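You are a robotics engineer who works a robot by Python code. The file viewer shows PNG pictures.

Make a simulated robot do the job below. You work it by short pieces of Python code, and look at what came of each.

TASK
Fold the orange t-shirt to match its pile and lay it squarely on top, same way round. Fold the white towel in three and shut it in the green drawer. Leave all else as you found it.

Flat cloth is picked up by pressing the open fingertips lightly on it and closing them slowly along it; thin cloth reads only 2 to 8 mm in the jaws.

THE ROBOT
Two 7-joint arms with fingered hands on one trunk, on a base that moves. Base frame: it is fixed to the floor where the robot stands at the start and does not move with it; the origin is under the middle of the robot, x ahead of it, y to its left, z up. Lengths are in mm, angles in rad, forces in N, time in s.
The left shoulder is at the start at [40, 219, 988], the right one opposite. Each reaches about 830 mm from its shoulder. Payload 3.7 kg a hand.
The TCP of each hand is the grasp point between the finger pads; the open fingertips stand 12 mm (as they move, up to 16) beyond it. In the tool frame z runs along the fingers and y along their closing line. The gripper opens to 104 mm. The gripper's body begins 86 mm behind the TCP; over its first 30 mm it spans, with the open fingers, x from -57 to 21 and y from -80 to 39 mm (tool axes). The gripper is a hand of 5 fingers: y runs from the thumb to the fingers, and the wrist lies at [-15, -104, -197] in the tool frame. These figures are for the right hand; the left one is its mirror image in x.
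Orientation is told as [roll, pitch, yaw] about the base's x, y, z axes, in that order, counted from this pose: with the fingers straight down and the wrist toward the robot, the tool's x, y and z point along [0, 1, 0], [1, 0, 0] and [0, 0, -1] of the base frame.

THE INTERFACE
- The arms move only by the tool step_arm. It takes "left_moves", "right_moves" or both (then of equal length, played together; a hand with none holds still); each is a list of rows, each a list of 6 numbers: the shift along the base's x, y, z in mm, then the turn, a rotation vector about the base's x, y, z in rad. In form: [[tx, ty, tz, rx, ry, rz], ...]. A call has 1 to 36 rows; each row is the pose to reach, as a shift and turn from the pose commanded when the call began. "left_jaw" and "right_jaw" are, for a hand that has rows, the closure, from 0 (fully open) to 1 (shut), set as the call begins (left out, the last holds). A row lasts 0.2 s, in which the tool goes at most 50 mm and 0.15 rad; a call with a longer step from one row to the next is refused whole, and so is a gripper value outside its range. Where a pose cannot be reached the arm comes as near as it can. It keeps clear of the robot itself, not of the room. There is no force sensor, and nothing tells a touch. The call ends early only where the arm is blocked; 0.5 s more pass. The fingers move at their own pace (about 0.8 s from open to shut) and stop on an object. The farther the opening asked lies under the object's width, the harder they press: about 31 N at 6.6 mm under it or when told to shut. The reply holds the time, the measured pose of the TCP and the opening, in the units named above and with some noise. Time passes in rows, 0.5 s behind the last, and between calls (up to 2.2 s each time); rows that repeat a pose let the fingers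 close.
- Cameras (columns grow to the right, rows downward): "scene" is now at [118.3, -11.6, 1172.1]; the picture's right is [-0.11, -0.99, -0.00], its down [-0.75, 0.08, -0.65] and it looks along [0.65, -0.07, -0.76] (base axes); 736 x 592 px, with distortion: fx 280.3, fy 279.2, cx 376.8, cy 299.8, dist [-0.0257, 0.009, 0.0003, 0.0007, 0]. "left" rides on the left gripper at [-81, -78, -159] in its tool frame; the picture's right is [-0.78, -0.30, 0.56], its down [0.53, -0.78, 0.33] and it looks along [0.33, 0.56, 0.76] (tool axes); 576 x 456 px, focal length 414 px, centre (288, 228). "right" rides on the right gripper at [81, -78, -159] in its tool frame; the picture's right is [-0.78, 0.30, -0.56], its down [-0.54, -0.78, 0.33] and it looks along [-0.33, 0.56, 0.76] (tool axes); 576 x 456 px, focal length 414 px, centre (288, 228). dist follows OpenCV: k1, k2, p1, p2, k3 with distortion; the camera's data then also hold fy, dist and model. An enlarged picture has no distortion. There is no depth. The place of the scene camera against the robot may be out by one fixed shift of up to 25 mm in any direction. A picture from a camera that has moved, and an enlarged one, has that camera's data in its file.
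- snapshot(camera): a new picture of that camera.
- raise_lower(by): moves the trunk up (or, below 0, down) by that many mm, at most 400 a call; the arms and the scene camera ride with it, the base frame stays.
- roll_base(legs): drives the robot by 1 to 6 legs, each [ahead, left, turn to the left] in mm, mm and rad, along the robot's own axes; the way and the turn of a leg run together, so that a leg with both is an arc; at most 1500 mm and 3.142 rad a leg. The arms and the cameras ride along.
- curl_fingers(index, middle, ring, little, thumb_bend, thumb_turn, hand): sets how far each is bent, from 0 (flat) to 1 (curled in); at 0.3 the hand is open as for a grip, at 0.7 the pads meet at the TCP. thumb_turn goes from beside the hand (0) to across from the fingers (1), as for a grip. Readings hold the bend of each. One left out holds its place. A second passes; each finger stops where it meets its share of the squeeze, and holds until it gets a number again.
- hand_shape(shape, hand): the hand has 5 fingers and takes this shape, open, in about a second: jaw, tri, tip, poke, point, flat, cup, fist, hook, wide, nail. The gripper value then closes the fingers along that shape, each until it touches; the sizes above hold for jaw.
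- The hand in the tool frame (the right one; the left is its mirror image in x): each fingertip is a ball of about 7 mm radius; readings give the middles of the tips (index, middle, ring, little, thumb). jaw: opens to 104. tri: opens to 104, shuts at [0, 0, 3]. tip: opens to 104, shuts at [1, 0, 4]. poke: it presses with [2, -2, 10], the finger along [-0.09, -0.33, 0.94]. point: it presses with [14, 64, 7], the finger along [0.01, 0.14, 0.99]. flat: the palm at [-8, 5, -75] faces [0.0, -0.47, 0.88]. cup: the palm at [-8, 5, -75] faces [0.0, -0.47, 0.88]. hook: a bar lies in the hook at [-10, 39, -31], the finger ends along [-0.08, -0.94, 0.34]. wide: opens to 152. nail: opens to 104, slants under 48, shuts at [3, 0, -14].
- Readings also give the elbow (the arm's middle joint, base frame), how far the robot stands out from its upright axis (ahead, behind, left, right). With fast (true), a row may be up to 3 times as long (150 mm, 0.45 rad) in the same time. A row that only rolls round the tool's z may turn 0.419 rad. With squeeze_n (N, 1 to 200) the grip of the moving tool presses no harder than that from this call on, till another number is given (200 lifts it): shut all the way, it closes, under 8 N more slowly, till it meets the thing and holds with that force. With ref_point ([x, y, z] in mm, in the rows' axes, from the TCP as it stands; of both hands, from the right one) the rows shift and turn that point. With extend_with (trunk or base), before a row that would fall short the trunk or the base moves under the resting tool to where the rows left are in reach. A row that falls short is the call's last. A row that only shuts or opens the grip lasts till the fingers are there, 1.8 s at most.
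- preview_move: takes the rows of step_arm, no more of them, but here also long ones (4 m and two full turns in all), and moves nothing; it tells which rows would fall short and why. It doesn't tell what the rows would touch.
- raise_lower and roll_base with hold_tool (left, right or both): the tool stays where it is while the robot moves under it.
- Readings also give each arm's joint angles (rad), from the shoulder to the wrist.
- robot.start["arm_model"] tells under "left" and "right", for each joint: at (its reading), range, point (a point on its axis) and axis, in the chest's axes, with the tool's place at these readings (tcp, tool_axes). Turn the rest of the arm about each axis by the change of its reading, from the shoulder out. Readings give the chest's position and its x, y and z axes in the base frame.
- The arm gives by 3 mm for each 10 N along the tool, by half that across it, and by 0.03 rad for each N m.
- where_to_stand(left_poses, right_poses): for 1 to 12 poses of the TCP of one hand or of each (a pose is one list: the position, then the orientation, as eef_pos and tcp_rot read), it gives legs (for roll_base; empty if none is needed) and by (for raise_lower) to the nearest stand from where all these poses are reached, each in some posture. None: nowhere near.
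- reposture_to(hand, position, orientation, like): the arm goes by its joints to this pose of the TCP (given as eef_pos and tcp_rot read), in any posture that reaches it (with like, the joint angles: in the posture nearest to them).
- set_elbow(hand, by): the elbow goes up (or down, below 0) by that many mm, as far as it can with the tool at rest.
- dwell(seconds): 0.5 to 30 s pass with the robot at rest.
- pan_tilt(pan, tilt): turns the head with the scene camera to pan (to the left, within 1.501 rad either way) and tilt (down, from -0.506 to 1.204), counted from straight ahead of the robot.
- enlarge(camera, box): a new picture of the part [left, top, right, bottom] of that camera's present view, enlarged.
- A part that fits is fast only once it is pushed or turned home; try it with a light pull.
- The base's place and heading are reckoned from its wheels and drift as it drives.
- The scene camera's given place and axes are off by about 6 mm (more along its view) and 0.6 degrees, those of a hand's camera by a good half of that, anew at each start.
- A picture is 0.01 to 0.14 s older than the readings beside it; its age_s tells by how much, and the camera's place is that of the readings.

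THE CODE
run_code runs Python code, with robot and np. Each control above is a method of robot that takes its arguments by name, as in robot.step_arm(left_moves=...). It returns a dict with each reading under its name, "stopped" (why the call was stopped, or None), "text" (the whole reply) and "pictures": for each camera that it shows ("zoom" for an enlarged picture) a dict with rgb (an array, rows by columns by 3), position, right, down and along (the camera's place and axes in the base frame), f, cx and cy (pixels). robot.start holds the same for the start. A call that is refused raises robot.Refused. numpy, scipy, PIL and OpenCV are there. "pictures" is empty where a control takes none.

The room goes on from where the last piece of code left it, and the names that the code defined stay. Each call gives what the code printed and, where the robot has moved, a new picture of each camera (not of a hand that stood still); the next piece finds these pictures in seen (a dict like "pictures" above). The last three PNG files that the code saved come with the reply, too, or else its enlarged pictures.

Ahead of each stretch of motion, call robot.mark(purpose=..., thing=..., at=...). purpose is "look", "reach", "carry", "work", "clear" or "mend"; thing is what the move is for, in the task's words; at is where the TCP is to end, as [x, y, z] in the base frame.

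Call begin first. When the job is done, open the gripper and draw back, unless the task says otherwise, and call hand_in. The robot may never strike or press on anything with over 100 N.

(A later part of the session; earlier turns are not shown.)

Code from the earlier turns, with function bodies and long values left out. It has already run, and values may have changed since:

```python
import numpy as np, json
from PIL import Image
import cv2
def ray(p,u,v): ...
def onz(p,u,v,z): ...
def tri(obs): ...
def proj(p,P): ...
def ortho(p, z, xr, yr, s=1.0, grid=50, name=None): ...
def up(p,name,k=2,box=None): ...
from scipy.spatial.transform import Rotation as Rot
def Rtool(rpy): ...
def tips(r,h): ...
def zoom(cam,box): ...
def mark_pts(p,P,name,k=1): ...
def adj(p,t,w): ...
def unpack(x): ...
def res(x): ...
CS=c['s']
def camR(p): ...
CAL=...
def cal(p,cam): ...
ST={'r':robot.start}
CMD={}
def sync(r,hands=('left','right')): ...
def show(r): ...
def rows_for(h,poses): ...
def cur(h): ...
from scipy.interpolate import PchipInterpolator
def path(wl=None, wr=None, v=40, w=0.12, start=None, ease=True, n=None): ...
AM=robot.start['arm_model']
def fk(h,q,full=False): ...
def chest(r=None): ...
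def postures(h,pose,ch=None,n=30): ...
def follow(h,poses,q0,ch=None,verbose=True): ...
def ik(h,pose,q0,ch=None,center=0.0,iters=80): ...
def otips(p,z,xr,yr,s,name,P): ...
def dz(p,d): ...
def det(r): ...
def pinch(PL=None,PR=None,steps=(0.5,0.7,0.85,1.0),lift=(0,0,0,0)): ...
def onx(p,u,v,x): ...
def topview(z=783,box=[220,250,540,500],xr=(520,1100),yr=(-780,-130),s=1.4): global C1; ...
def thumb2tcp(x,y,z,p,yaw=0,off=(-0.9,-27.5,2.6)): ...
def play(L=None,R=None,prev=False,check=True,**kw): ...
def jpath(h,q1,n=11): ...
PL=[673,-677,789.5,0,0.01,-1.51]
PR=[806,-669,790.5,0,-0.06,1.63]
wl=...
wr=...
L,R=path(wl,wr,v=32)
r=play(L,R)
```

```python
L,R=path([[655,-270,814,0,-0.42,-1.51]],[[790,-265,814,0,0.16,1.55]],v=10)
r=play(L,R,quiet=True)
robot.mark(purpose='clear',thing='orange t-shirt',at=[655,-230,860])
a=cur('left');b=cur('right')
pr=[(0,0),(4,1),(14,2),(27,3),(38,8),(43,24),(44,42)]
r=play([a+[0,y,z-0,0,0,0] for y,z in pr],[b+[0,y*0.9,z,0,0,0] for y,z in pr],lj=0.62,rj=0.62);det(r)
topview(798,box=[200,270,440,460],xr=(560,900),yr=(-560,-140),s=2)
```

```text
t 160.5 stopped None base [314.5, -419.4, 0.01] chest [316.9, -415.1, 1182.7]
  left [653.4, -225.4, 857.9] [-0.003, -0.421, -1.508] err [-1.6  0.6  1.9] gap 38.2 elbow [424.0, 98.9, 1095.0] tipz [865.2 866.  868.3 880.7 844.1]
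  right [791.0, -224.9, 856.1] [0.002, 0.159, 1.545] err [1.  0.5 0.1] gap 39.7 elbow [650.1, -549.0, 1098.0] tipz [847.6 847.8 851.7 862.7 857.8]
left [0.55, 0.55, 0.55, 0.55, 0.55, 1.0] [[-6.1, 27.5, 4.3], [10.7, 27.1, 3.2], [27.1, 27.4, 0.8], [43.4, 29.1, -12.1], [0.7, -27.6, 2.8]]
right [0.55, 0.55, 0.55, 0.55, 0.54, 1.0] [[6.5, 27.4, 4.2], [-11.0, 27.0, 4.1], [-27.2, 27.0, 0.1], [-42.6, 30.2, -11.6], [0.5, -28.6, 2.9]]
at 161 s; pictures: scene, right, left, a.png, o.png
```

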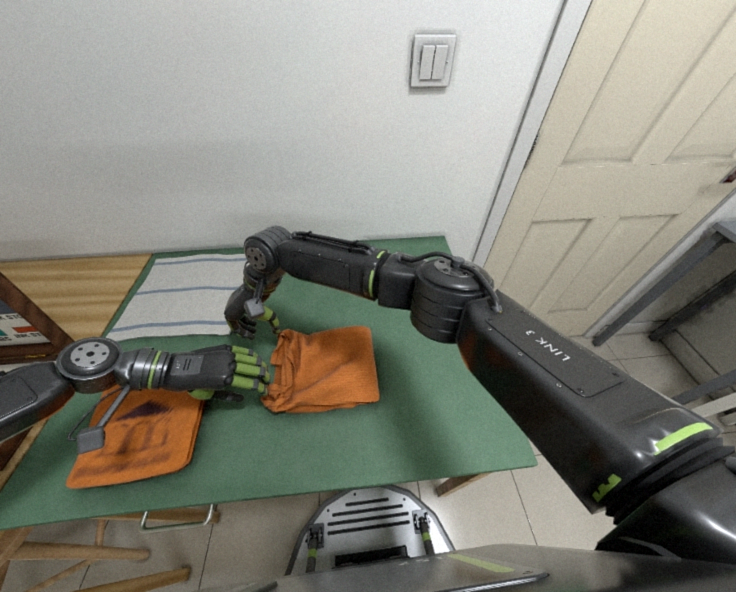

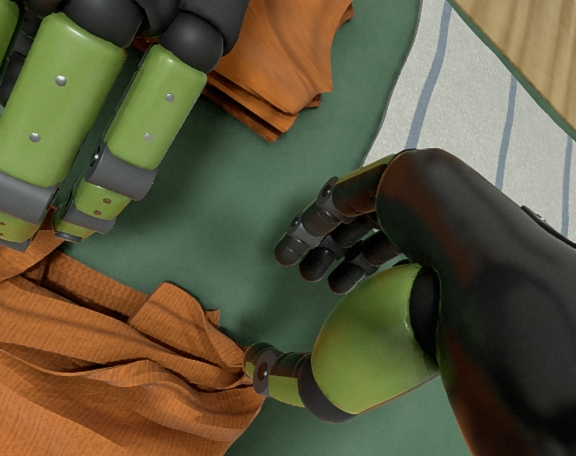

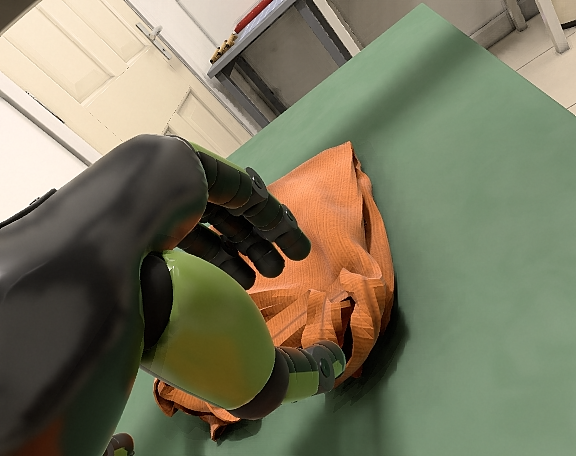

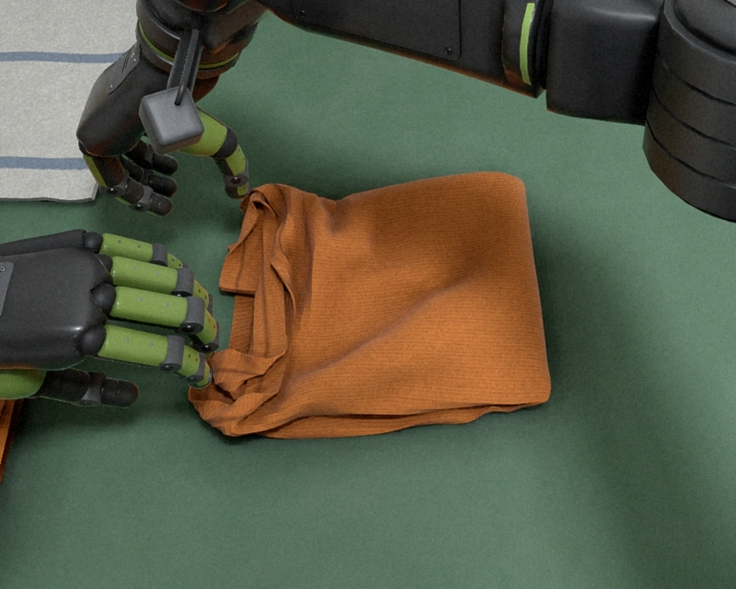

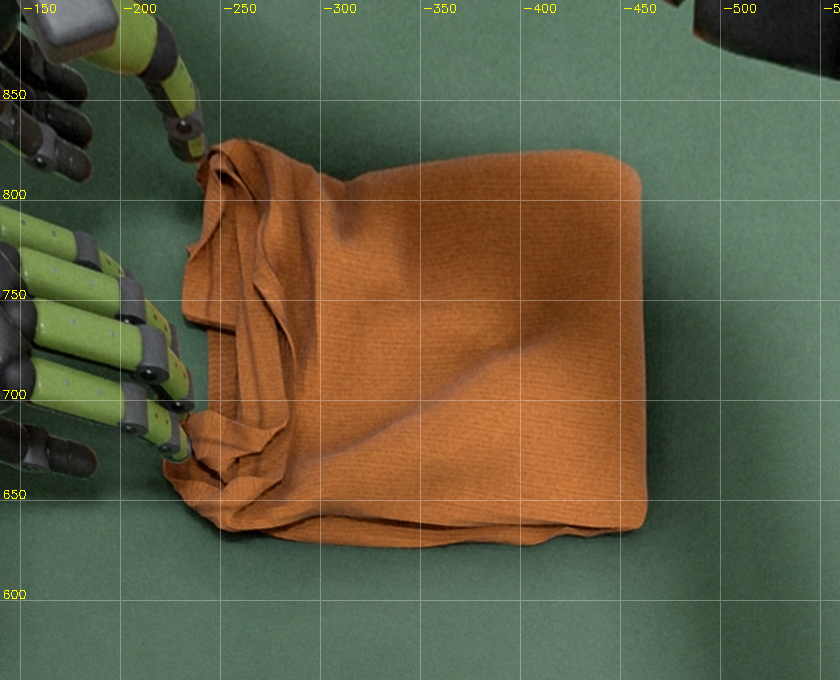

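```python
PL=[793,-447,792,-0.16,0.05,-1.80];PR=[661,-447,792,0.16,0.05,-1.33]
print('left');oL=postures('left',PL);print('right');oR=postures('right',PR)
def campos(h,p): return np.array(p[:3])+Rtool(p[3:6])@np.array([85 if h=='right' else -85,-85,-169.])
print(campos('left',PL),campos('right',PR))
def caps(h,p,q=None,ch=None):
    # rough capsules of hand, camera and arm
    s=1 if h=='right' else -1;R=Rtool(p[3:6]);T=lambda v:np.array(p[:3])+R@(np.array(v,float)*[s,1,1])
    C=[('idx',T([6,30,0]),T([8,48,-70]),13),('lit',T([-43,32,-12]),T([-45,45,-75]),13),('thumb',T([0,-30,0]),T([8,-45,-90]),16),
       ('palm',T([-15,20,-90]),T([-15,-50,-150]),42),('wrist',T([-15,-70,-165]),T([-15,-104,-197]),52),('cam',T([85,-85,-169]),T([85,-85,-170]),26),('brk',T([85,-90,-175]),T([0,-75,-170]),12)]
    if q is not None:
        cp,cR=ch or chest();_,_,pts,_=fk(h,q,True);P=cp+pts@cR.T
        C+=[('fore',P[5],P[3],48),('upper',P[3],P[1],58)]
    return C
def segd(a,b,c,d):
    t=np.linspace(0,1,12)[:,None];A=a+(b-a)*t;B=c+(d-c)*t
    return np.linalg.norm(A[:,None]-B[None],axis=2).min()
def clear(pl,pr,ql=None,qr=None,ch=None):
    return min((round(segd(a,b,c,d)-r1-r2),n1,n2) for n1,a,b,r1 in caps('left',pl,ql,ch) for n2,c,d,r2 in caps('right',pr,qr,ch))
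print(clear(PL,PR))
```

```text
left
   [ 1.21  0.12 -1.59  0.9  -1.19  1.15  1.99] [ 651. -175. 1070.] 0.52
   [ 1.11  0.11 -1.35  0.9   1.72 -1.26 -1.12] [ 640. -178. 1044.] 0.51
right
   [ 1.48 -0.03 -2.16  1.82 -1.88  1.65  0.22] [ 671. -604. 1143.] 0.36
   [ 1.52 -0.06 -2.2   1.82  1.3  -1.6  -2.91] [ 672. -595. 1156.] 0.1
   [-0.04 -0.35 -0.65  1.82  2.15  1.95 -1.47] [ 361. -515.  889.] 0.05
   [-0.03 -0.33 -0.66  1.82 -0.98 -1.96  1.68] [ 364. -518.  888.] 0.04
[ 754.741 -360.158  976.406] [ 698.25  -359.72   976.406]
(4, 'cam', 'cam')
at 161 s; pictures: none, as the robot has not moved
```

```python
def chpose(x,y,th,z=1182): return (np.array([x+2.5,y+2.5,z]),Rot.from_euler('z',th).as_matrix())
def margin(h,q): rg=np.array(AM[h]['range']);return np.minimum(q-rg[:,0],rg[:,1]-q).min()
PL=[794,-447,792,-0.18,0.05,-1.82];PR=[660,-447,792,0.18,0.05,-1.30]
print(clear(PL,PR))
for b in [(314,-419,0),(314,-340,-0.2),(310,-300,-0.35),(300,-260,-0.45),(290,-230,-0.6),(310,-300,-0.5),(320,-280,-0.3)]:
    ch=chpose(*b)
    ql,el,_=ik('left',PL,[1.1,0.3,-1.35,1.0,1.7,-1.2,-1.1],ch,center=0.05)
    qr,er,_=ik('right',PR,[1.3,0.3,-1.8,1.8,0.9,-1.5,2.4],ch,center=0.05)
    print(b,'L',round(el,1),ql.round(2),margin('left',ql).round(2),'R',round(er,1),qr.round(2),margin('right',qr).round(2),clear(PL,PR,ql,qr,ch))
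```

```text
(18, 'cam', 'cam')
(314, -419, 0) L 0.0 [ 1.11  0.09 -1.35  0.85  1.74 -1.29 -1.16] 0.5 R 43.3 [ 1.06  0.18 -1.73  1.8   0.79 -1.98  2.97] 0.03 (18, 'cam', 'cam')
(314, -340, -0.2) L 0.0 [ 1.09  0.19 -1.32  0.96  1.7  -1.19 -0.97] 0.6 R 0.0 [ 1.16  0.19 -1.86  1.9   0.78 -1.94  2.96] 0.04 (18, 'cam', 'cam')
(310, -300, -0.35) L 0.0 [ 1.07  0.31 -1.29  1.04  1.68 -1.14 -0.87] 0.71 R 0.0 [ 1.18  0.18 -1.86  1.87  0.72 -1.86  2.79] 0.14 (18, 'cam', 'cam')
(300, -260, -0.45) L 0.0 [ 1.07  0.32 -1.27  0.99  1.68 -1.12 -0.85] 0.72 R 0.0 [ 1.19  0.19 -1.84  1.81  0.66 -1.78  2.64] 0.22 (18, 'cam', 'cam')
(290, -230, -0.6) L 0.0 [ 1.05  0.45 -1.24  1.04  1.68 -1.08 -0.79] 0.86 R 0.0 [ 1.19  0.11 -1.81  1.69  0.63 -1.69  2.46] 0.32 (18, 'cam', 'cam')
(310, -300, -0.5) L 0.0 [ 1.01  0.54 -1.26  1.25  1.67 -1.08 -0.77] 0.93 R 0.0 [ 1.18  0.04 -1.86  1.76  0.69 -1.82  2.68] 0.19 (18, 'cam', 'cam')
(320, -280, -0.3) L 0.0 [ 1.09  0.18 -1.31  0.94  1.67 -1.14 -0.89] 0.58 R 0.0 [ 1.16  0.3  -1.85  1.96  0.68 -1.88  2.82] 0.12 (18, 'cam', 'cam')
at 161 s; pictures: none, as the robot has not moved
```

```python
def leg_to(x,y,th):
    x0,y0,t0=ST['r']['robot x, y, heading'];d=Rot.from_euler('z',-t0).as_matrix()[:2,:2]@np.array([x-x0,y-y0]);a=th-t0
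    if abs(a)>1e-3:
        V=np.array([[np.sin(a),-(1-np.cos(a))],[1-np.cos(a),np.sin(a)]])/a;d=np.linalg.solve(V,d)
    return [float(d[0]),float(d[1]),float(a)]
def pathclear(L,R):
    ql=follow('left',L,ST['r']['left_joint angles'],verbose=False);qr=follow('right',R,ST['r']['right_joint angles'],verbose=False)
    cs=[clear(a,b,c,d) for a,b,c,d in zip(L,R,ql,qr)];i=int(np.argmin([c[0] for c in cs]))
    print('clearance',cs[i],'row',i+1,'of',len(L),'margins',round(min(margin('left',q) for q in ql),2),round(min(margin('right',q) for q in qr),2));return cs[i][0]
robot.mark(purpose='reach',thing='orange t-shirt',at=[660,-447,792])
L,R=path([[660,-222,880,0,-0.3,-1.45],[690,-225,895,-0.05,-0.1,-1.25]],[[815,-310,890,0,0.1,1.1],[815,-440,895,0.05,0.03,0.1]],v=40,w=0.14)
if pathclear(L,R)>10:
    r=play(L,R)
    leg=leg_to(272,-218,-0.6);print(leg)
    r=robot.roll_base(legs=[leg]);sync(r);show(r);print(r['stands out'],r['left_joint angles'],r['right_joint angles'])
```

```text
clearance (58, 'lit', 'palm') row 1 of 12 margins 0.44 0.26
t 163.4 stopped None base [314.5, -419.4, 0.01] chest [317.3, -416.6, 1181.6]
  left [689.5, -224.7, 896.8] [-0.051, -0.101, -1.246] err [-0.5  0.3  1.8] gap 38.2 elbow [454.0, 94.9, 1112.0] tipz [895.6 895.8 897.4 909.6 891.2]
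  right [815.7, -440.3, 895.6] [0.056, 0.03, 0.096] err [ 0.7 -0.3  0.6] gap 39.7 elbow [640.0, -759.9, 1110.0] tipz [891.  890.1 893.2 903.9 893.6]
[-100.77426675545645, 183.1702297289797, -0.61]
t 165.6 stopped None base [270.5, -219.4, -0.622] chest [274.4, -220.2, 1181.5]
  left [688.3, -282.2, 897.0] [-0.051, -0.101, -1.871] err [0. 0. 0.] gap 38.2 elbow [685.0, 115.1, 1112.0] tipz [895.8 896.  897.6 909.8 891.4]
  right [664.8, -531.0, 895.0] [0.058, 0.03, -0.527] err [0. 0. 0.] gap 39.7 elbow [336.0, -685.8, 1109.9] tipz [890.4 889.5 892.5 903.2 893. ]
[570.0, 330.0, 580.0, 400.0] [0.909, 1.225, -1.147, 2.066, 1.735, -0.86, -0.618] [1.318, 0.468, -1.548, 1.829, 0.74, -1.33, 1.374]
at 166 s; pictures: scene, right, left
```

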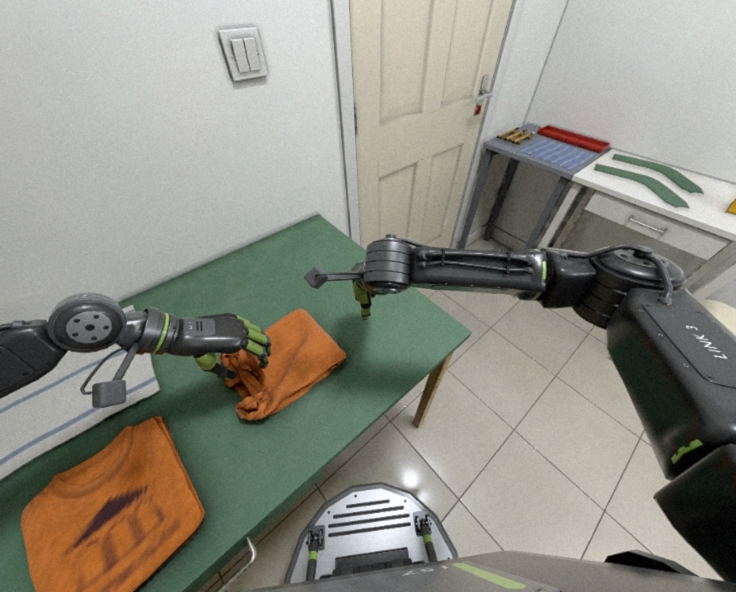

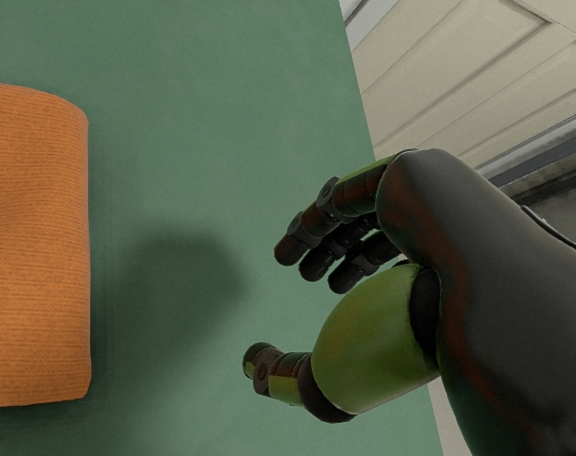

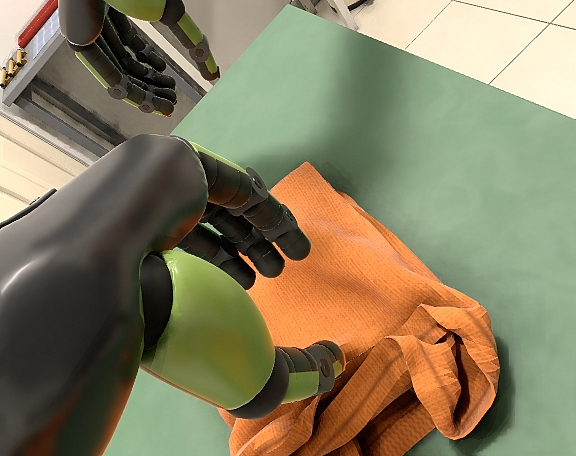

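```python
CALT=np.array(CS[0])
def cal(p,cam):
    t,w=CAL[cam];R=camR(p)
    if cam=='scene':
        th=ST['r']['robot x, y, heading'][2];return adj(p,Rot.from_euler('z',th).apply(t),R@w)
    return adj(p,R@t,R@w)
S3=dict(seen)
G1=zoom('scene',[200,285,380,435]);g1=cal(G1,'scene')
Image.fromarray(G1['rgb']).save('a.png')
Image.fromarray(np.hstack([ortho(p,795,(580,880),(-520,-200),s=1.6) for p in (g1,cal(S3['right'],'right'),cal(S3['left'],'left'))])).save('o.png')
ortho(cal(S3['scene'],'scene'),779,(450,1220),(-800,250),s=1,name='b.png');
```

```text
at 166 s; pictures: a.png, o.png, b.png
```

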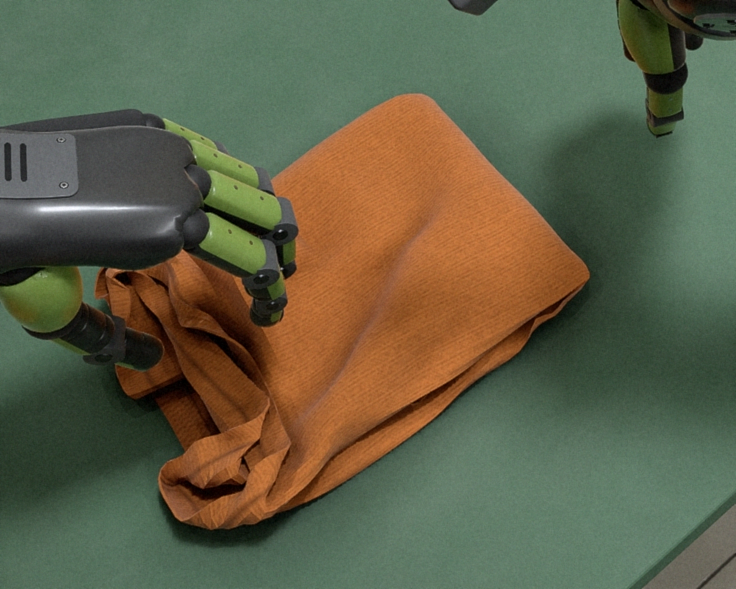

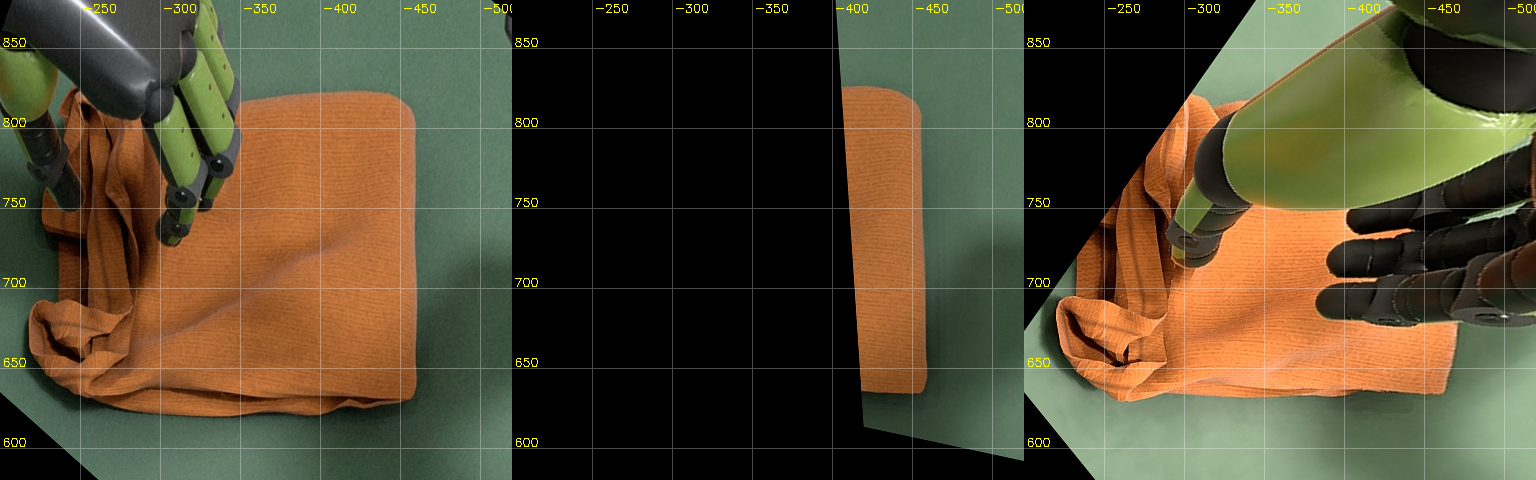

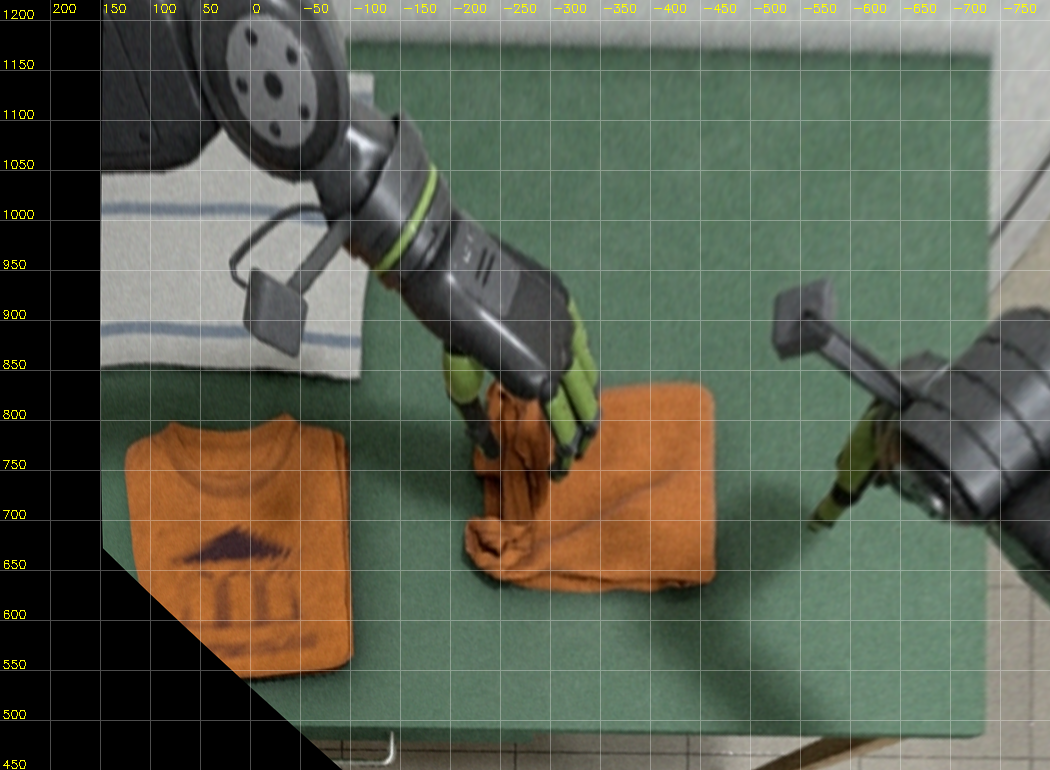

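```python
def tip2tcp(p,rpy,off): return list(np.array(p,float)-Rtool(rpy)@np.array(off))+list(rpy)
rl=[-0.18,0.05,-1.82];rr=[0.18,0.05,-1.30]
PL=tip2tcp([801,-424,0],rl,[0,-33.5,2.5]);PR=tip2tcp([658,-424,0],rr,[0,-33.5,2.5]);PL[2]=793;PR[2]=794
print(np.round(PL,2),np.round(PR,2))
robot.mark(purpose='reach',thing='orange t-shirt',at=[float(v) for v in PR[:3]])
L,R=path([[775,-370,880,-0.14,0,-1.85],[795,-450,835]+rl,dz(PL,12),PL],[[655,-500,870,0.13,0.04,-0.95],[664,-462,835]+rr,dz(PR,12),PR],v=30,w=0.13)
if pathclear(L,R)>5:
    r=play(L,R,lj=0.5,rj=0.5);det(r);print(r['left_joint angles'],r['right_joint angles'])
```

```text
[ 793.15 -456.65  793.     -0.18    0.05   -1.82] [ 666.55 -456.48  794.      0.18    0.05   -1.3 ]
clearance (10, 'cam', 'cam') row 10 of 11 margins 0.51 0.35
t 168.3 stopped None base [270.4, -219.3, -0.622] chest [274.6, -219.1, 1182.2]
  left [793.3, -455.6, 794.3] [-0.178, 0.052, -1.822] err [0.1 1.1 1.3] gap 51.0 elbow [712.0, -130.0, 1049.0] tipz [789.5 786.3 786.1 796.5 792.4]
  right [666.4, -454.5, 795.6] [0.178, 0.049, -1.301] err [-0.2  2.   1.6] gap 51.0 elbow [392.0, -590.1, 1019.9] tipz [791.1 787.5 789.2 798.  793.8]
left [0.5, 0.5, 0.5, 0.5, 0.5, 1.0] [[-5.4, 32.9, 4.1], [11.4, 33.0, 4.3], [27.1, 33.2, 1.7], [42.6, 35.8, -11.8], [-0.9, -34.7, 3.9]]
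right [0.5, 0.5, 0.5, 0.5, 0.5, 1.0] [[6.5, 33.3, 4.1], [-10.8, 32.8, 4.7], [-27.0, 32.4, 0.0], [-43.1, 34.7, -11.9], [0.4, -32.8, 3.5]]
[1.087, 0.403, -1.229, 0.909, 1.707, -1.105, -0.86] [1.031, 0.108, -1.58, 1.588, 0.449, -1.731, 2.213]
at 168 s; pictures: scene, right, left
```

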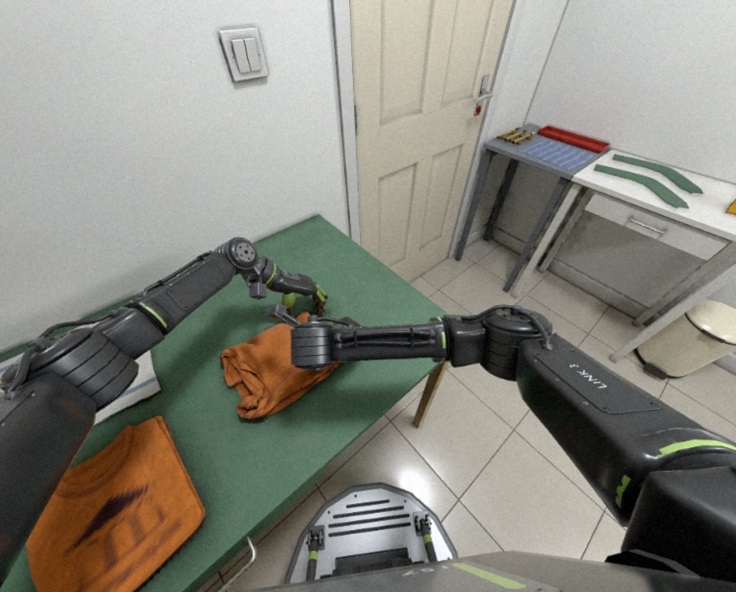

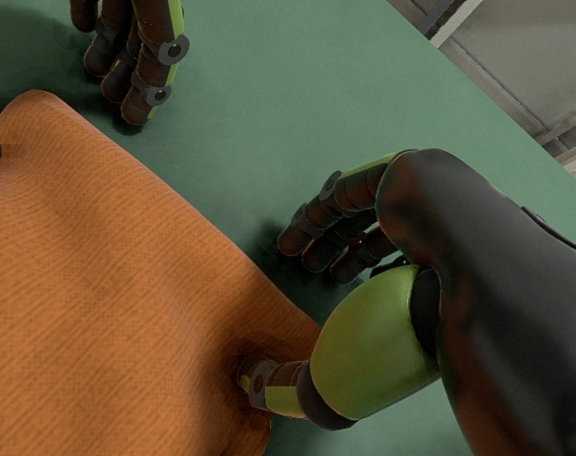

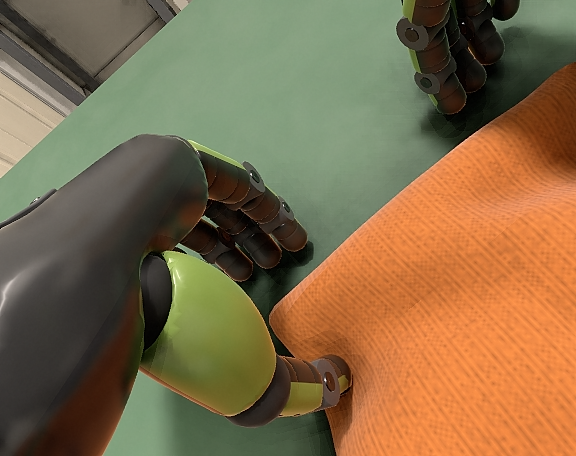

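```python
for j,half,zz in ((0.62,27.5,-1.5),(0.74,21,-2),(0.86,15,-2.5),(1.0,11,-2.5)):
    a=tip2tcp([801,-424,0],rl,[0,-half,2.5]);b=tip2tcp([658,-424,0],rr,[0,-half,2.5]);a[2]=793+zz-0.5;b[2]=794+zz
    r=play([a],[b],lj=j,rj=j,quiet=True,squeeze_n=14)
    print(j,[(h,r[h+'_finger_gap'],(np.array(r[h+'_eef_pos'])-CMD[h][0]).round(1).tolist()) for h in('left','right')])
det(r)
D1=zoom('right',[0,0,400,400]);D2=zoom('left',[176,0,576,420])
```

```text
0.62 [('left', 41.6, [1.2, 0.0, 2.7]), ('right', 41.1, [0.6, 1.2, 1.9])]
0.74 [('left', 31.8, [0.8, 0.2, 3.6]), ('right', 27.4, [0.8, 0.8, 1.5])]
0.86 [('left', 17.0, [0.5, -0.8, 2.7]), ('right', 17.8, [0.5, 1.3, 1.4])]
1.0 [('left', 11.8, [-0.6, -1.9, 3.3]), ('right', 14.1, [0.2, 0.6, 1.2])]
left [0.66, 0.67, 0.7, 0.7, 0.66, 1.0] [[-4.5, 13.2, 3.8], [11.4, 11.1, 3.5], [27.6, 7.3, -0.5], [42.4, 8.9, -11.7], [-1.9, -7.8, 0.2]]
right [0.66, 0.67, 0.68, 0.68, 0.66, 1.0] [[6.0, 13.2, 2.7], [-11.1, 12.6, 2.0], [-27.3, 9.6, -0.1], [-42.5, 10.8, -12.2], [1.8, -3.4, 0.7]]
at 172 s; pictures: scene, right, left, 225_zoom.png, 226_zoom.png
```

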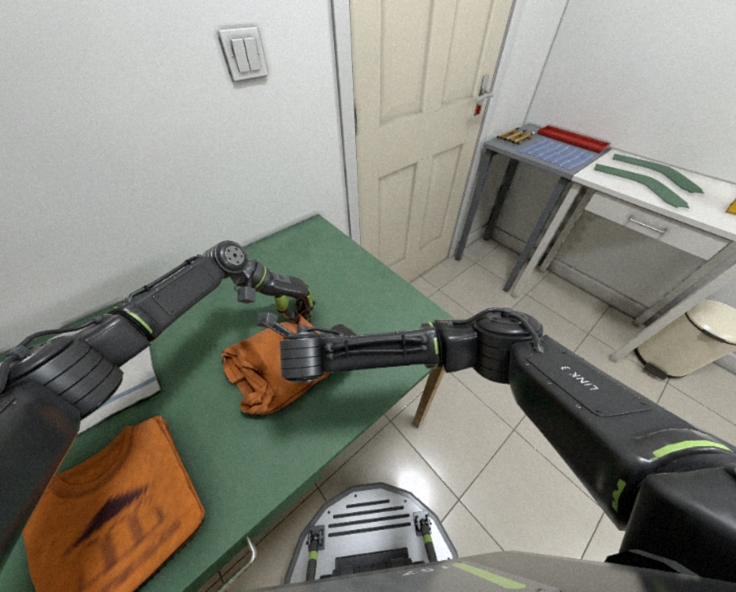

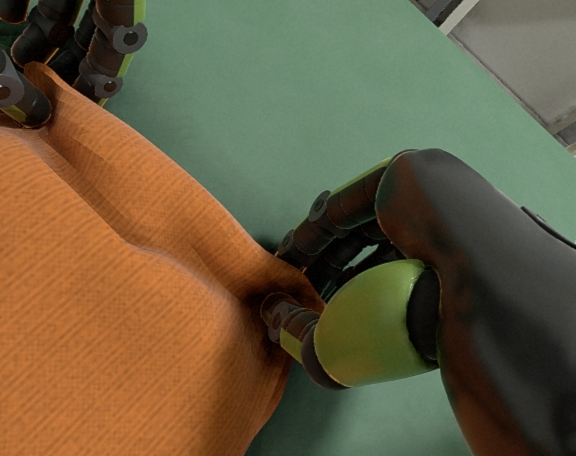

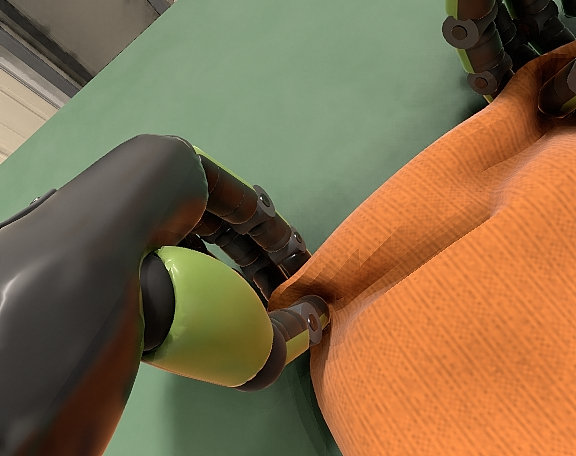

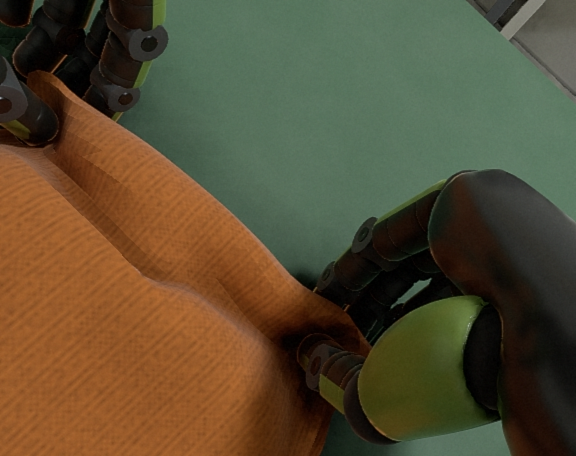

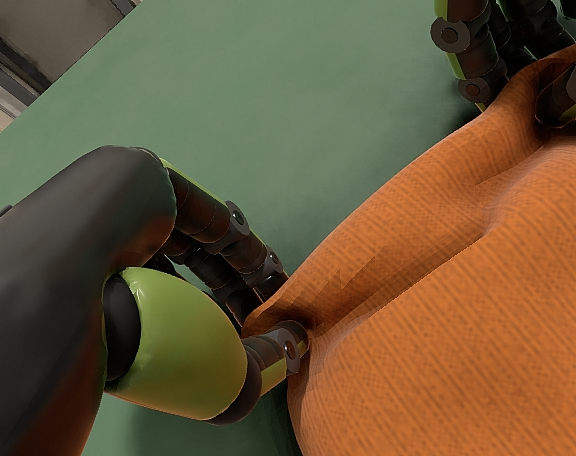

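```python
cL,cR_=cur('left'),cur('right');c0=(cL[:3]+cR_[:3])/2;half=(cL[:3]-cR_[:3])/2;print(c0,half)
def pair(x,y,z,al,p):
    Rz=Rot.from_euler('z',al);out=[]
    for s,rpy in((1,rl),(-1,rr)):
        # tilt the pair about the line between the hands, then turn it
        q=Rz*Rot.from_rotvec([p-0.05,0,0])*Rot.from_euler('xyz',rpy)
        out.append(list(np.array([x,y,z])+s*Rz.apply(half))+list(q.as_euler('xyz')))
    return out
def ppath(ws,start,v=30,w=0.1):
    A=np.array([start]+ws,float);d=np.diff(A,axis=0)
    cost=lambda d:np.maximum(np.linalg.norm(d[:,:3],axis=1)/v,np.linalg.norm(d[:,3:],axis=1)/w)
    t=np.concatenate([[0],np.cumsum(cost(d)+1e-3)]);D=PchipInterpolator(t,A)(np.linspace(0,t[-1],400))
    s=np.concatenate([[0],np.cumsum(cost(np.diff(D,axis=0)))]);N=int(np.ceil(s[-1]+1.2));wt=np.ones(N)
    if N>=3:wt[0]=.5;wt[-1]=.35
    ss=np.cumsum(wt)/wt.sum()*s[-1];P=[pair(*[np.interp(u,s,D[:,k]) for k in range(5)]) for u in ss]
    return np.array([p[0] for p in P]),np.array([p[1] for p in P])
print(np.round(pair(*c0,0,0.05),2),np.round(pair(*c0,0,-0.3),2))
w1=[[c0[0],c0[1]+3,830,0,0.05],[c0[0],c0[1]+25,900,0.02,0.0]]
w2=[[728,-395,980,0.2,-0.08],[722,-415,1045,0.55,-0.16],[715,-455,1075,1.035,-0.25]]
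L,R=ppath(w1,list(c0)+[0,0.05],v=22);L2,R2=ppath(w2,w1[-1],v=30)
LL,RR=np.vstack([L,L2]),np.vstack([R,R2]);pathclear(LL,RR);play(LL,RR,prev=True)
robot.mark(purpose='carry',thing='orange t-shirt',at=[565,-85,835])
r=play(L,R);det(r)
```

```text
[ 729.617 -434.85   790.75 ] [69.077 -0.026 -0.75 ]
[[ 798.69 -434.88  790.     -0.18    0.05   -1.82]
 [ 660.54 -434.82  791.5     0.18    0.05   -1.3 ]] [[ 798.69 -434.88  790.     -0.09   -0.29   -1.83]
 [ 660.54 -434.82  791.5     0.08   -0.29   -1.29]]
clearance (22, 'cam', 'cam') row 1 of 20 margins 0.33 0.27
every row is in reach
left fingertips at the last pose, as now bent (base frame): [[756.0, -408.0, 1074.0], [766.0, -395.0, 1073.0], [775.0, -381.0, 1073.0], [786.0, -368.0, 1083.0], [743.0, -391.0, 1071.0]]
right fingertips at the last pose, as now bent (base frame): [[694.0, -510.0, 1076.0], [689.0, -527.0, 1075.0], [683.0, -542.0, 1075.0], [677.0, -558.0, 1086.0], [677.0, -510.0, 1075.0]]
t 174.3 stopped None base [270.4, -219.4, -0.622] chest [275.7, -219.0, 1180.8]
  left [798.8, -407.6, 899.2] [-0.168, 0.001, -1.803] err [ 0.1  0.9 -0. ] gap 8.2 elbow [735.2, -54.0, 1087.8] tipz [896.3 893.7 894.7 903.9 897.9]
  right [660.6, -410.0, 901.2] [0.164, 0.001, -1.278] err [0.  1.2 0.5] gap 11.4 elbow [439.0, -579.1, 1093.9] tipz [898.3 896.4 897.2 905.  900.4]
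left [0.67, 0.68, 0.71, 0.71, 0.67, 1.0] [[-6.0, 11.5, 3.9], [11.3, 9.3, 3.7], [27.6, 4.8, -0.1], [42.4, 6.0, -12.0], [-2.2, -8.0, 1.7]]
right [0.66, 0.66, 0.7, 0.69, 0.66, 1.0] [[6.0, 11.8, 3.9], [-10.1, 11.5, 3.2], [-28.0, 8.6, -0.6], [-44.1, 10.4, -11.2], [0.8, -7.1, 0.9]]
at 174 s; pictures: scene, right, left
```

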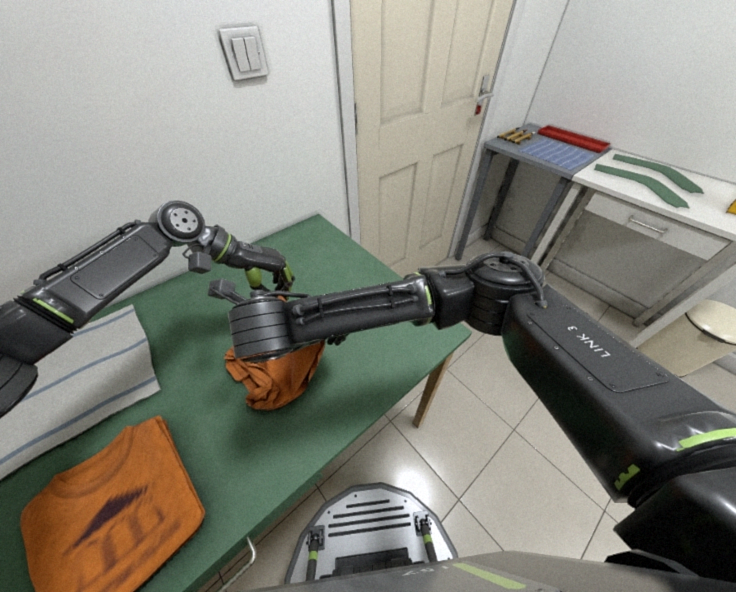

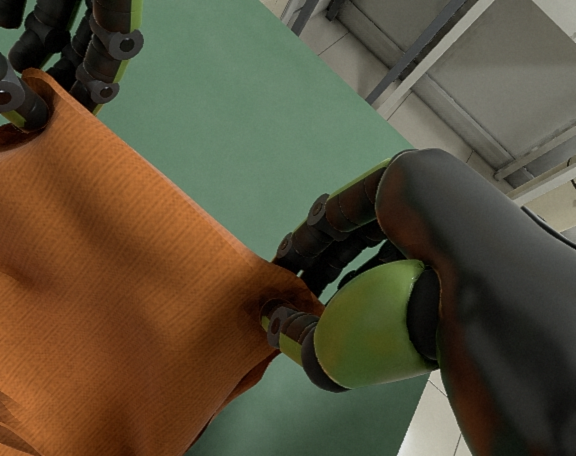

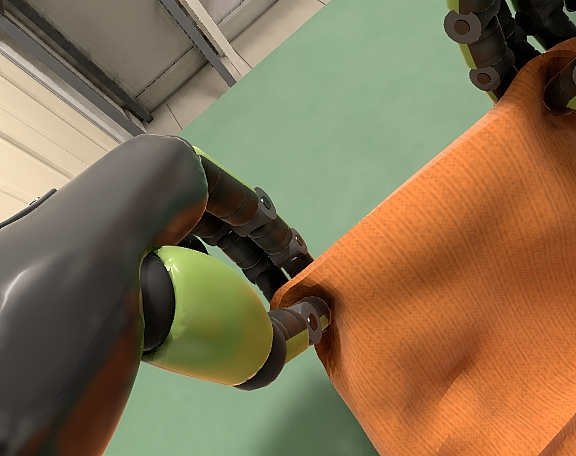

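```python
r=play(L2,R2);det(r)
G1=zoom('scene',[250,170,500,400]);
```

```text
t 177.4 stopped None base [270.4, -219.3, -0.622] chest [274.7, -219.5, 1180.9]
  left [750.5, -394.1, 1074.0] [-0.103, -0.239, -0.792] err [ 0.2  1.5 -0.2] gap 4.0 elbow [739.9, 7.9, 1152.1] tipz [1072.1 1070.5 1072.  1082.6 1070. ]
  right [679.8, -513.2, 1076.0] [0.096, -0.235, -0.257] err [0.1 1.2 0.2] gap 7.5 elbow [308.0, -703.1, 1244.9] tipz [1075.5 1074.6 1073.6 1085.2 1073.1]
left [0.67, 0.68, 0.71, 0.71, 0.68, 1.0] [[-4.6, 9.7, 4.8], [12.4, 8.8, 4.5], [26.2, 2.7, 0.0], [43.9, 4.6, -12.3], [1.5, -8.3, 1.9]]
right [0.66, 0.68, 0.7, 0.7, 0.68, 1.0] [[6.0, 11.8, 3.9], [-11.0, 10.3, 2.9], [-28.0, 6.5, 1.3], [-41.6, 8.9, -11.4], [2.0, -6.9, 1.5]]
at 178 s; pictures: scene, right, left, 234_zoom.png
```

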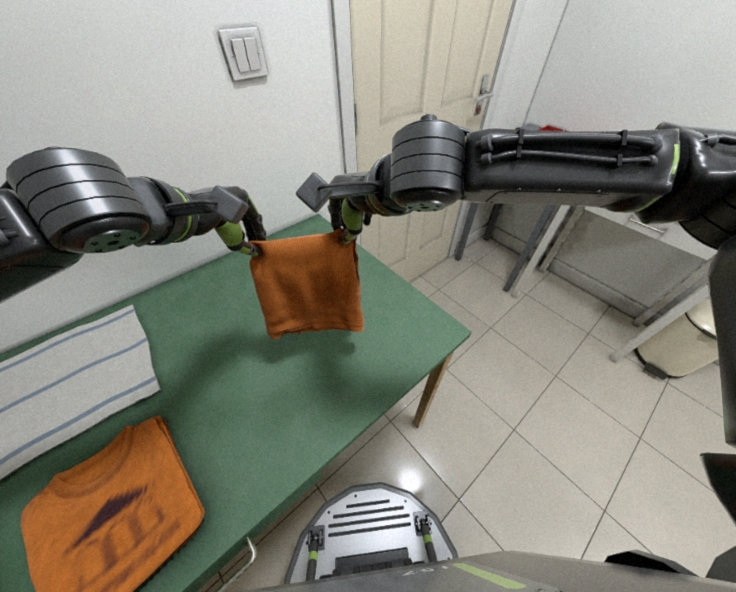

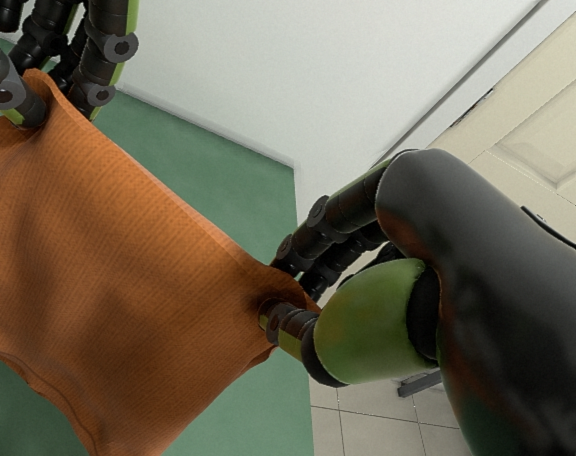

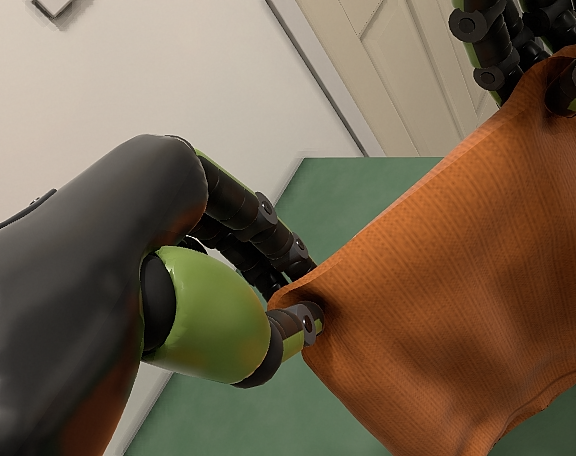

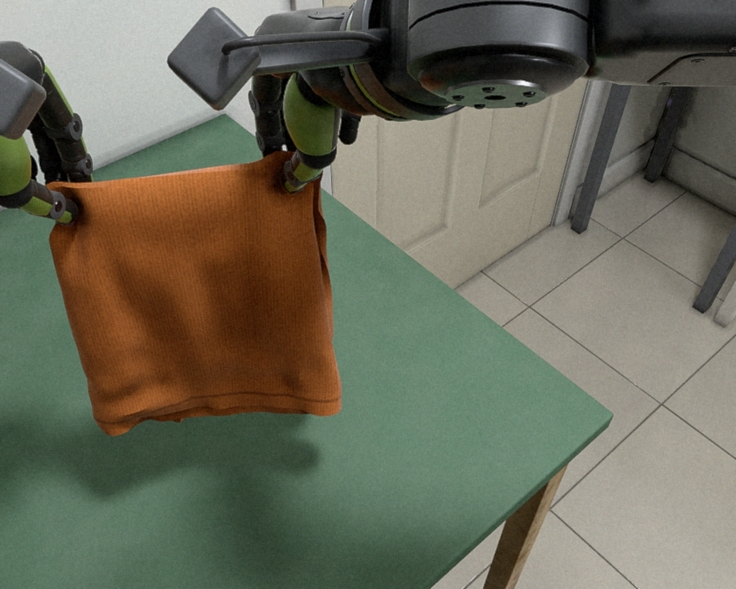

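```python
def onplane(p,u,v,P,n):
    o,d=ray(p,u,v);n=np.array(n,float);return o+d*((np.array(P)-o)@n)/(d@n)
g1=cal(G1,'scene');nrm=[np.cos(1.035-np.pi/2),np.sin(1.035-np.pi/2),0];P=np.array([715,-455,1075.])
for n,u,v in[('top',180,171),('hemL',112,436),('hemM',220,414),('hemR',337,414),('edgeL',50,230),('edgeR',325,240)]:
    print(n,onplane(g1,u,v,P,nrm).round(),onplane(g1,u,v,P-15*np.array(nrm),nrm).round())
print(tri([(g1,182,420),(cal(seen['right'],'right'),38,397)]))
```

```text
top [ 714. -457. 1081.] [ 700. -451. 1092.]
hemL [ 775. -354.  797.] [ 759. -352.  819.]
hemM [ 724. -440.  805.] [ 710. -435.  827.]
hemR [ 668. -534.  773.] [ 656. -525.  796.]
edgeL [ 761. -378. 1047.] [ 745. -375. 1059.]
edgeR [ 668. -533. 1006.] [ 656. -524. 1020.]
(array([ 691.3, -416.7,  867.7]), [np.float64(20.0), np.float64(20.0)])
at 178 s; pictures: none, as the robot has not moved
```

```python
curve=[(100,430),(112,436),(135,425),(160,420),(182,420),(220,414),(270,412),(310,414),(337,414)]
ims=[]
for cam in('right','left'):
    p=cal(seen[cam],cam);im=np.ascontiguousarray(p['rgb']).copy()
    for off,col in((0,(255,0,0)),(20,(0,0,255)),(40,(255,255,0)),(60,(255,0,255))):
        Q=np.array([onplane(g1,u,v,P-off*np.array(nrm),nrm) for u,v in curve])
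        if cam=='right':print(off,Q[[1,5,8]].round())
        cv2.polylines(im,[proj(p,Q).astype(np.int32)],False,col,1)
    ims.append(im)
Image.fromarray(np.hstack(ims)).save('a.png')
```

```text
0 [[ 775. -354.  797.]
 [ 724. -440.  805.]
 [ 668. -534.  773.]]
20 [[ 753. -351.  827.]
 [ 705. -433.  834.]
 [ 652. -522.  804.]]
40 [[ 732. -349.  856.]
 [ 686. -426.  863.]
 [ 636. -510.  835.]]
60 [[ 710. -346.  886.]
 [ 667. -419.  893.]
 [ 620. -498.  866.]]
at 178 s; pictures: a.png
```

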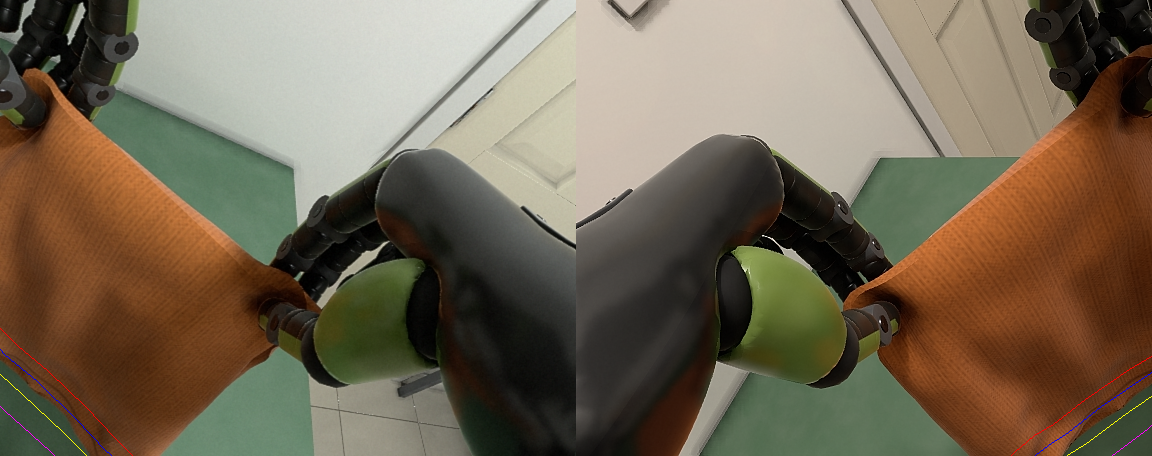

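```python
robot.mark(purpose='carry',thing='orange t-shirt',at=[565,-85,835])
r=robot.raise_lower(by=30);sync(r)
leg=leg_to(215,-72,0.0);print(leg)
r=robot.roll_base(legs=[leg]);sync(r);show(r);print(r['stands out'],r['left_joint angles'],r['right_joint angles'])
G1=zoom('scene',[230,280,430,470]);
```

```text
[-99.44366142296775, 125.38744717952079, 0.622]
t 182.3 stopped None base [211.8, -71.2, 0.005] chest [217.8, -69.1, 1212.2]
  left [706.5, 66.0, 1104.0] [-0.103, -0.239, -0.173] err [0. 0. 0.] gap 3.5 elbow [463.0, 386.9, 1184.2] tipz [1102.1 1100.2 1102.5 1112.6 1100. ]
  right [718.0, -71.5, 1106.4] [0.094, -0.242, 0.365] err [0. 0. 0.] gap 7.0 elbow [525.9, -443.1, 1278.0] tipz [1106.  1104.3 1103.6 1116.  1103.5]
[550.0, 310.0, 530.0, 440.0] [1.395, 0.897, -1.15, 2.187, 0.911, -1.347, 1.096] [1.813, 0.574, -1.648, 2.004, 0.969, -1.084, 1.304]
at 183 s; pictures: scene, right, left, 238_zoom.png
```

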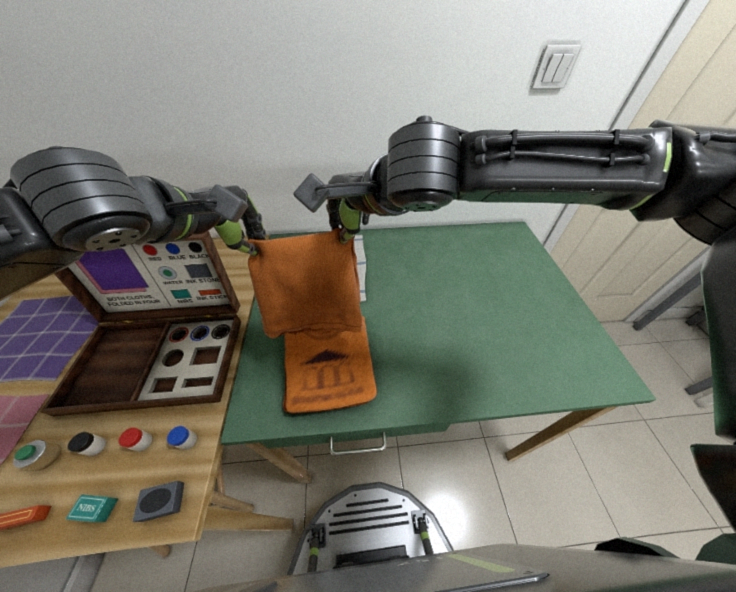

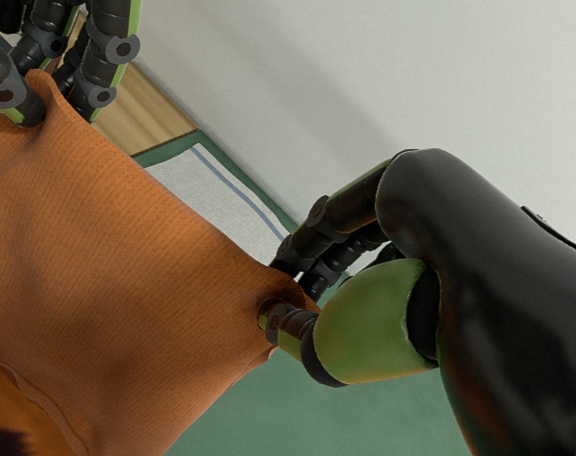

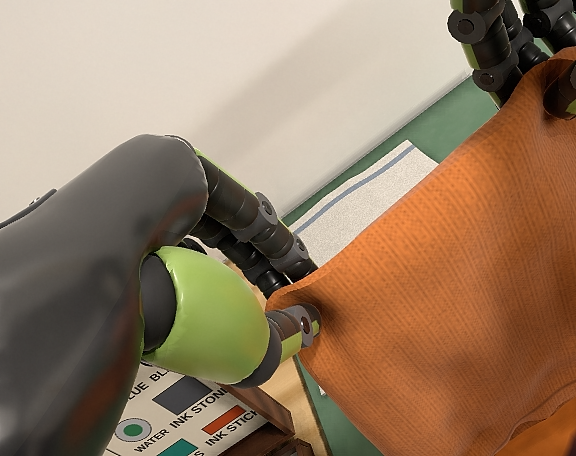

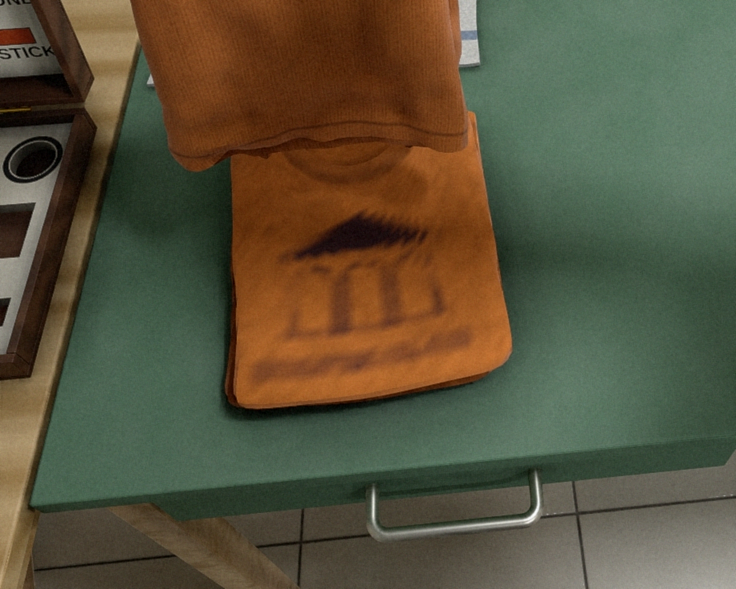

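```python
g1=cal(G1,'scene');PILE_IMG=g1
ortho(g1,811,(470,830),(-180,180),s=2.2,name='o.png')
for n,u,v in[('nearL',238,406),('nearM',380,398),('nearR',508,362),('midL',234,270),('midR',497,260),('farL',231,160),('farR',474,113),('apex',360,212)]:print(n,onz(g1,u,v,811).round())
print('table corner',onz(g1,33,505,779).round(),'front edge',onz(g1,700,440,779).round())
nr=[np.cos(0.087),np.sin(0.087),0];P=np.array([712,-3,1105.])
for n,u,v in[('hemL',175,160),('hemR',466,146)]:print(n,onplane(g1,u,v,P-28*np.array(nr),nr).round())
```

```text
nearL [539.  71. 811.]
nearM [535. -22. 811.]
nearR [ 550. -110.  811.]
midL [638.  84. 811.]
midR [ 626. -110.  811.]
farL [736.  95. 811.]
farR [ 762. -103.  811.]
apex [677.  -8. 811.]
table corner [501. 207. 779.] front edge [ 494. -236.  779.]
hemL [675. 103. 906.]
hemR [692. -93. 867.]
at 183 s; pictures: o.png
```

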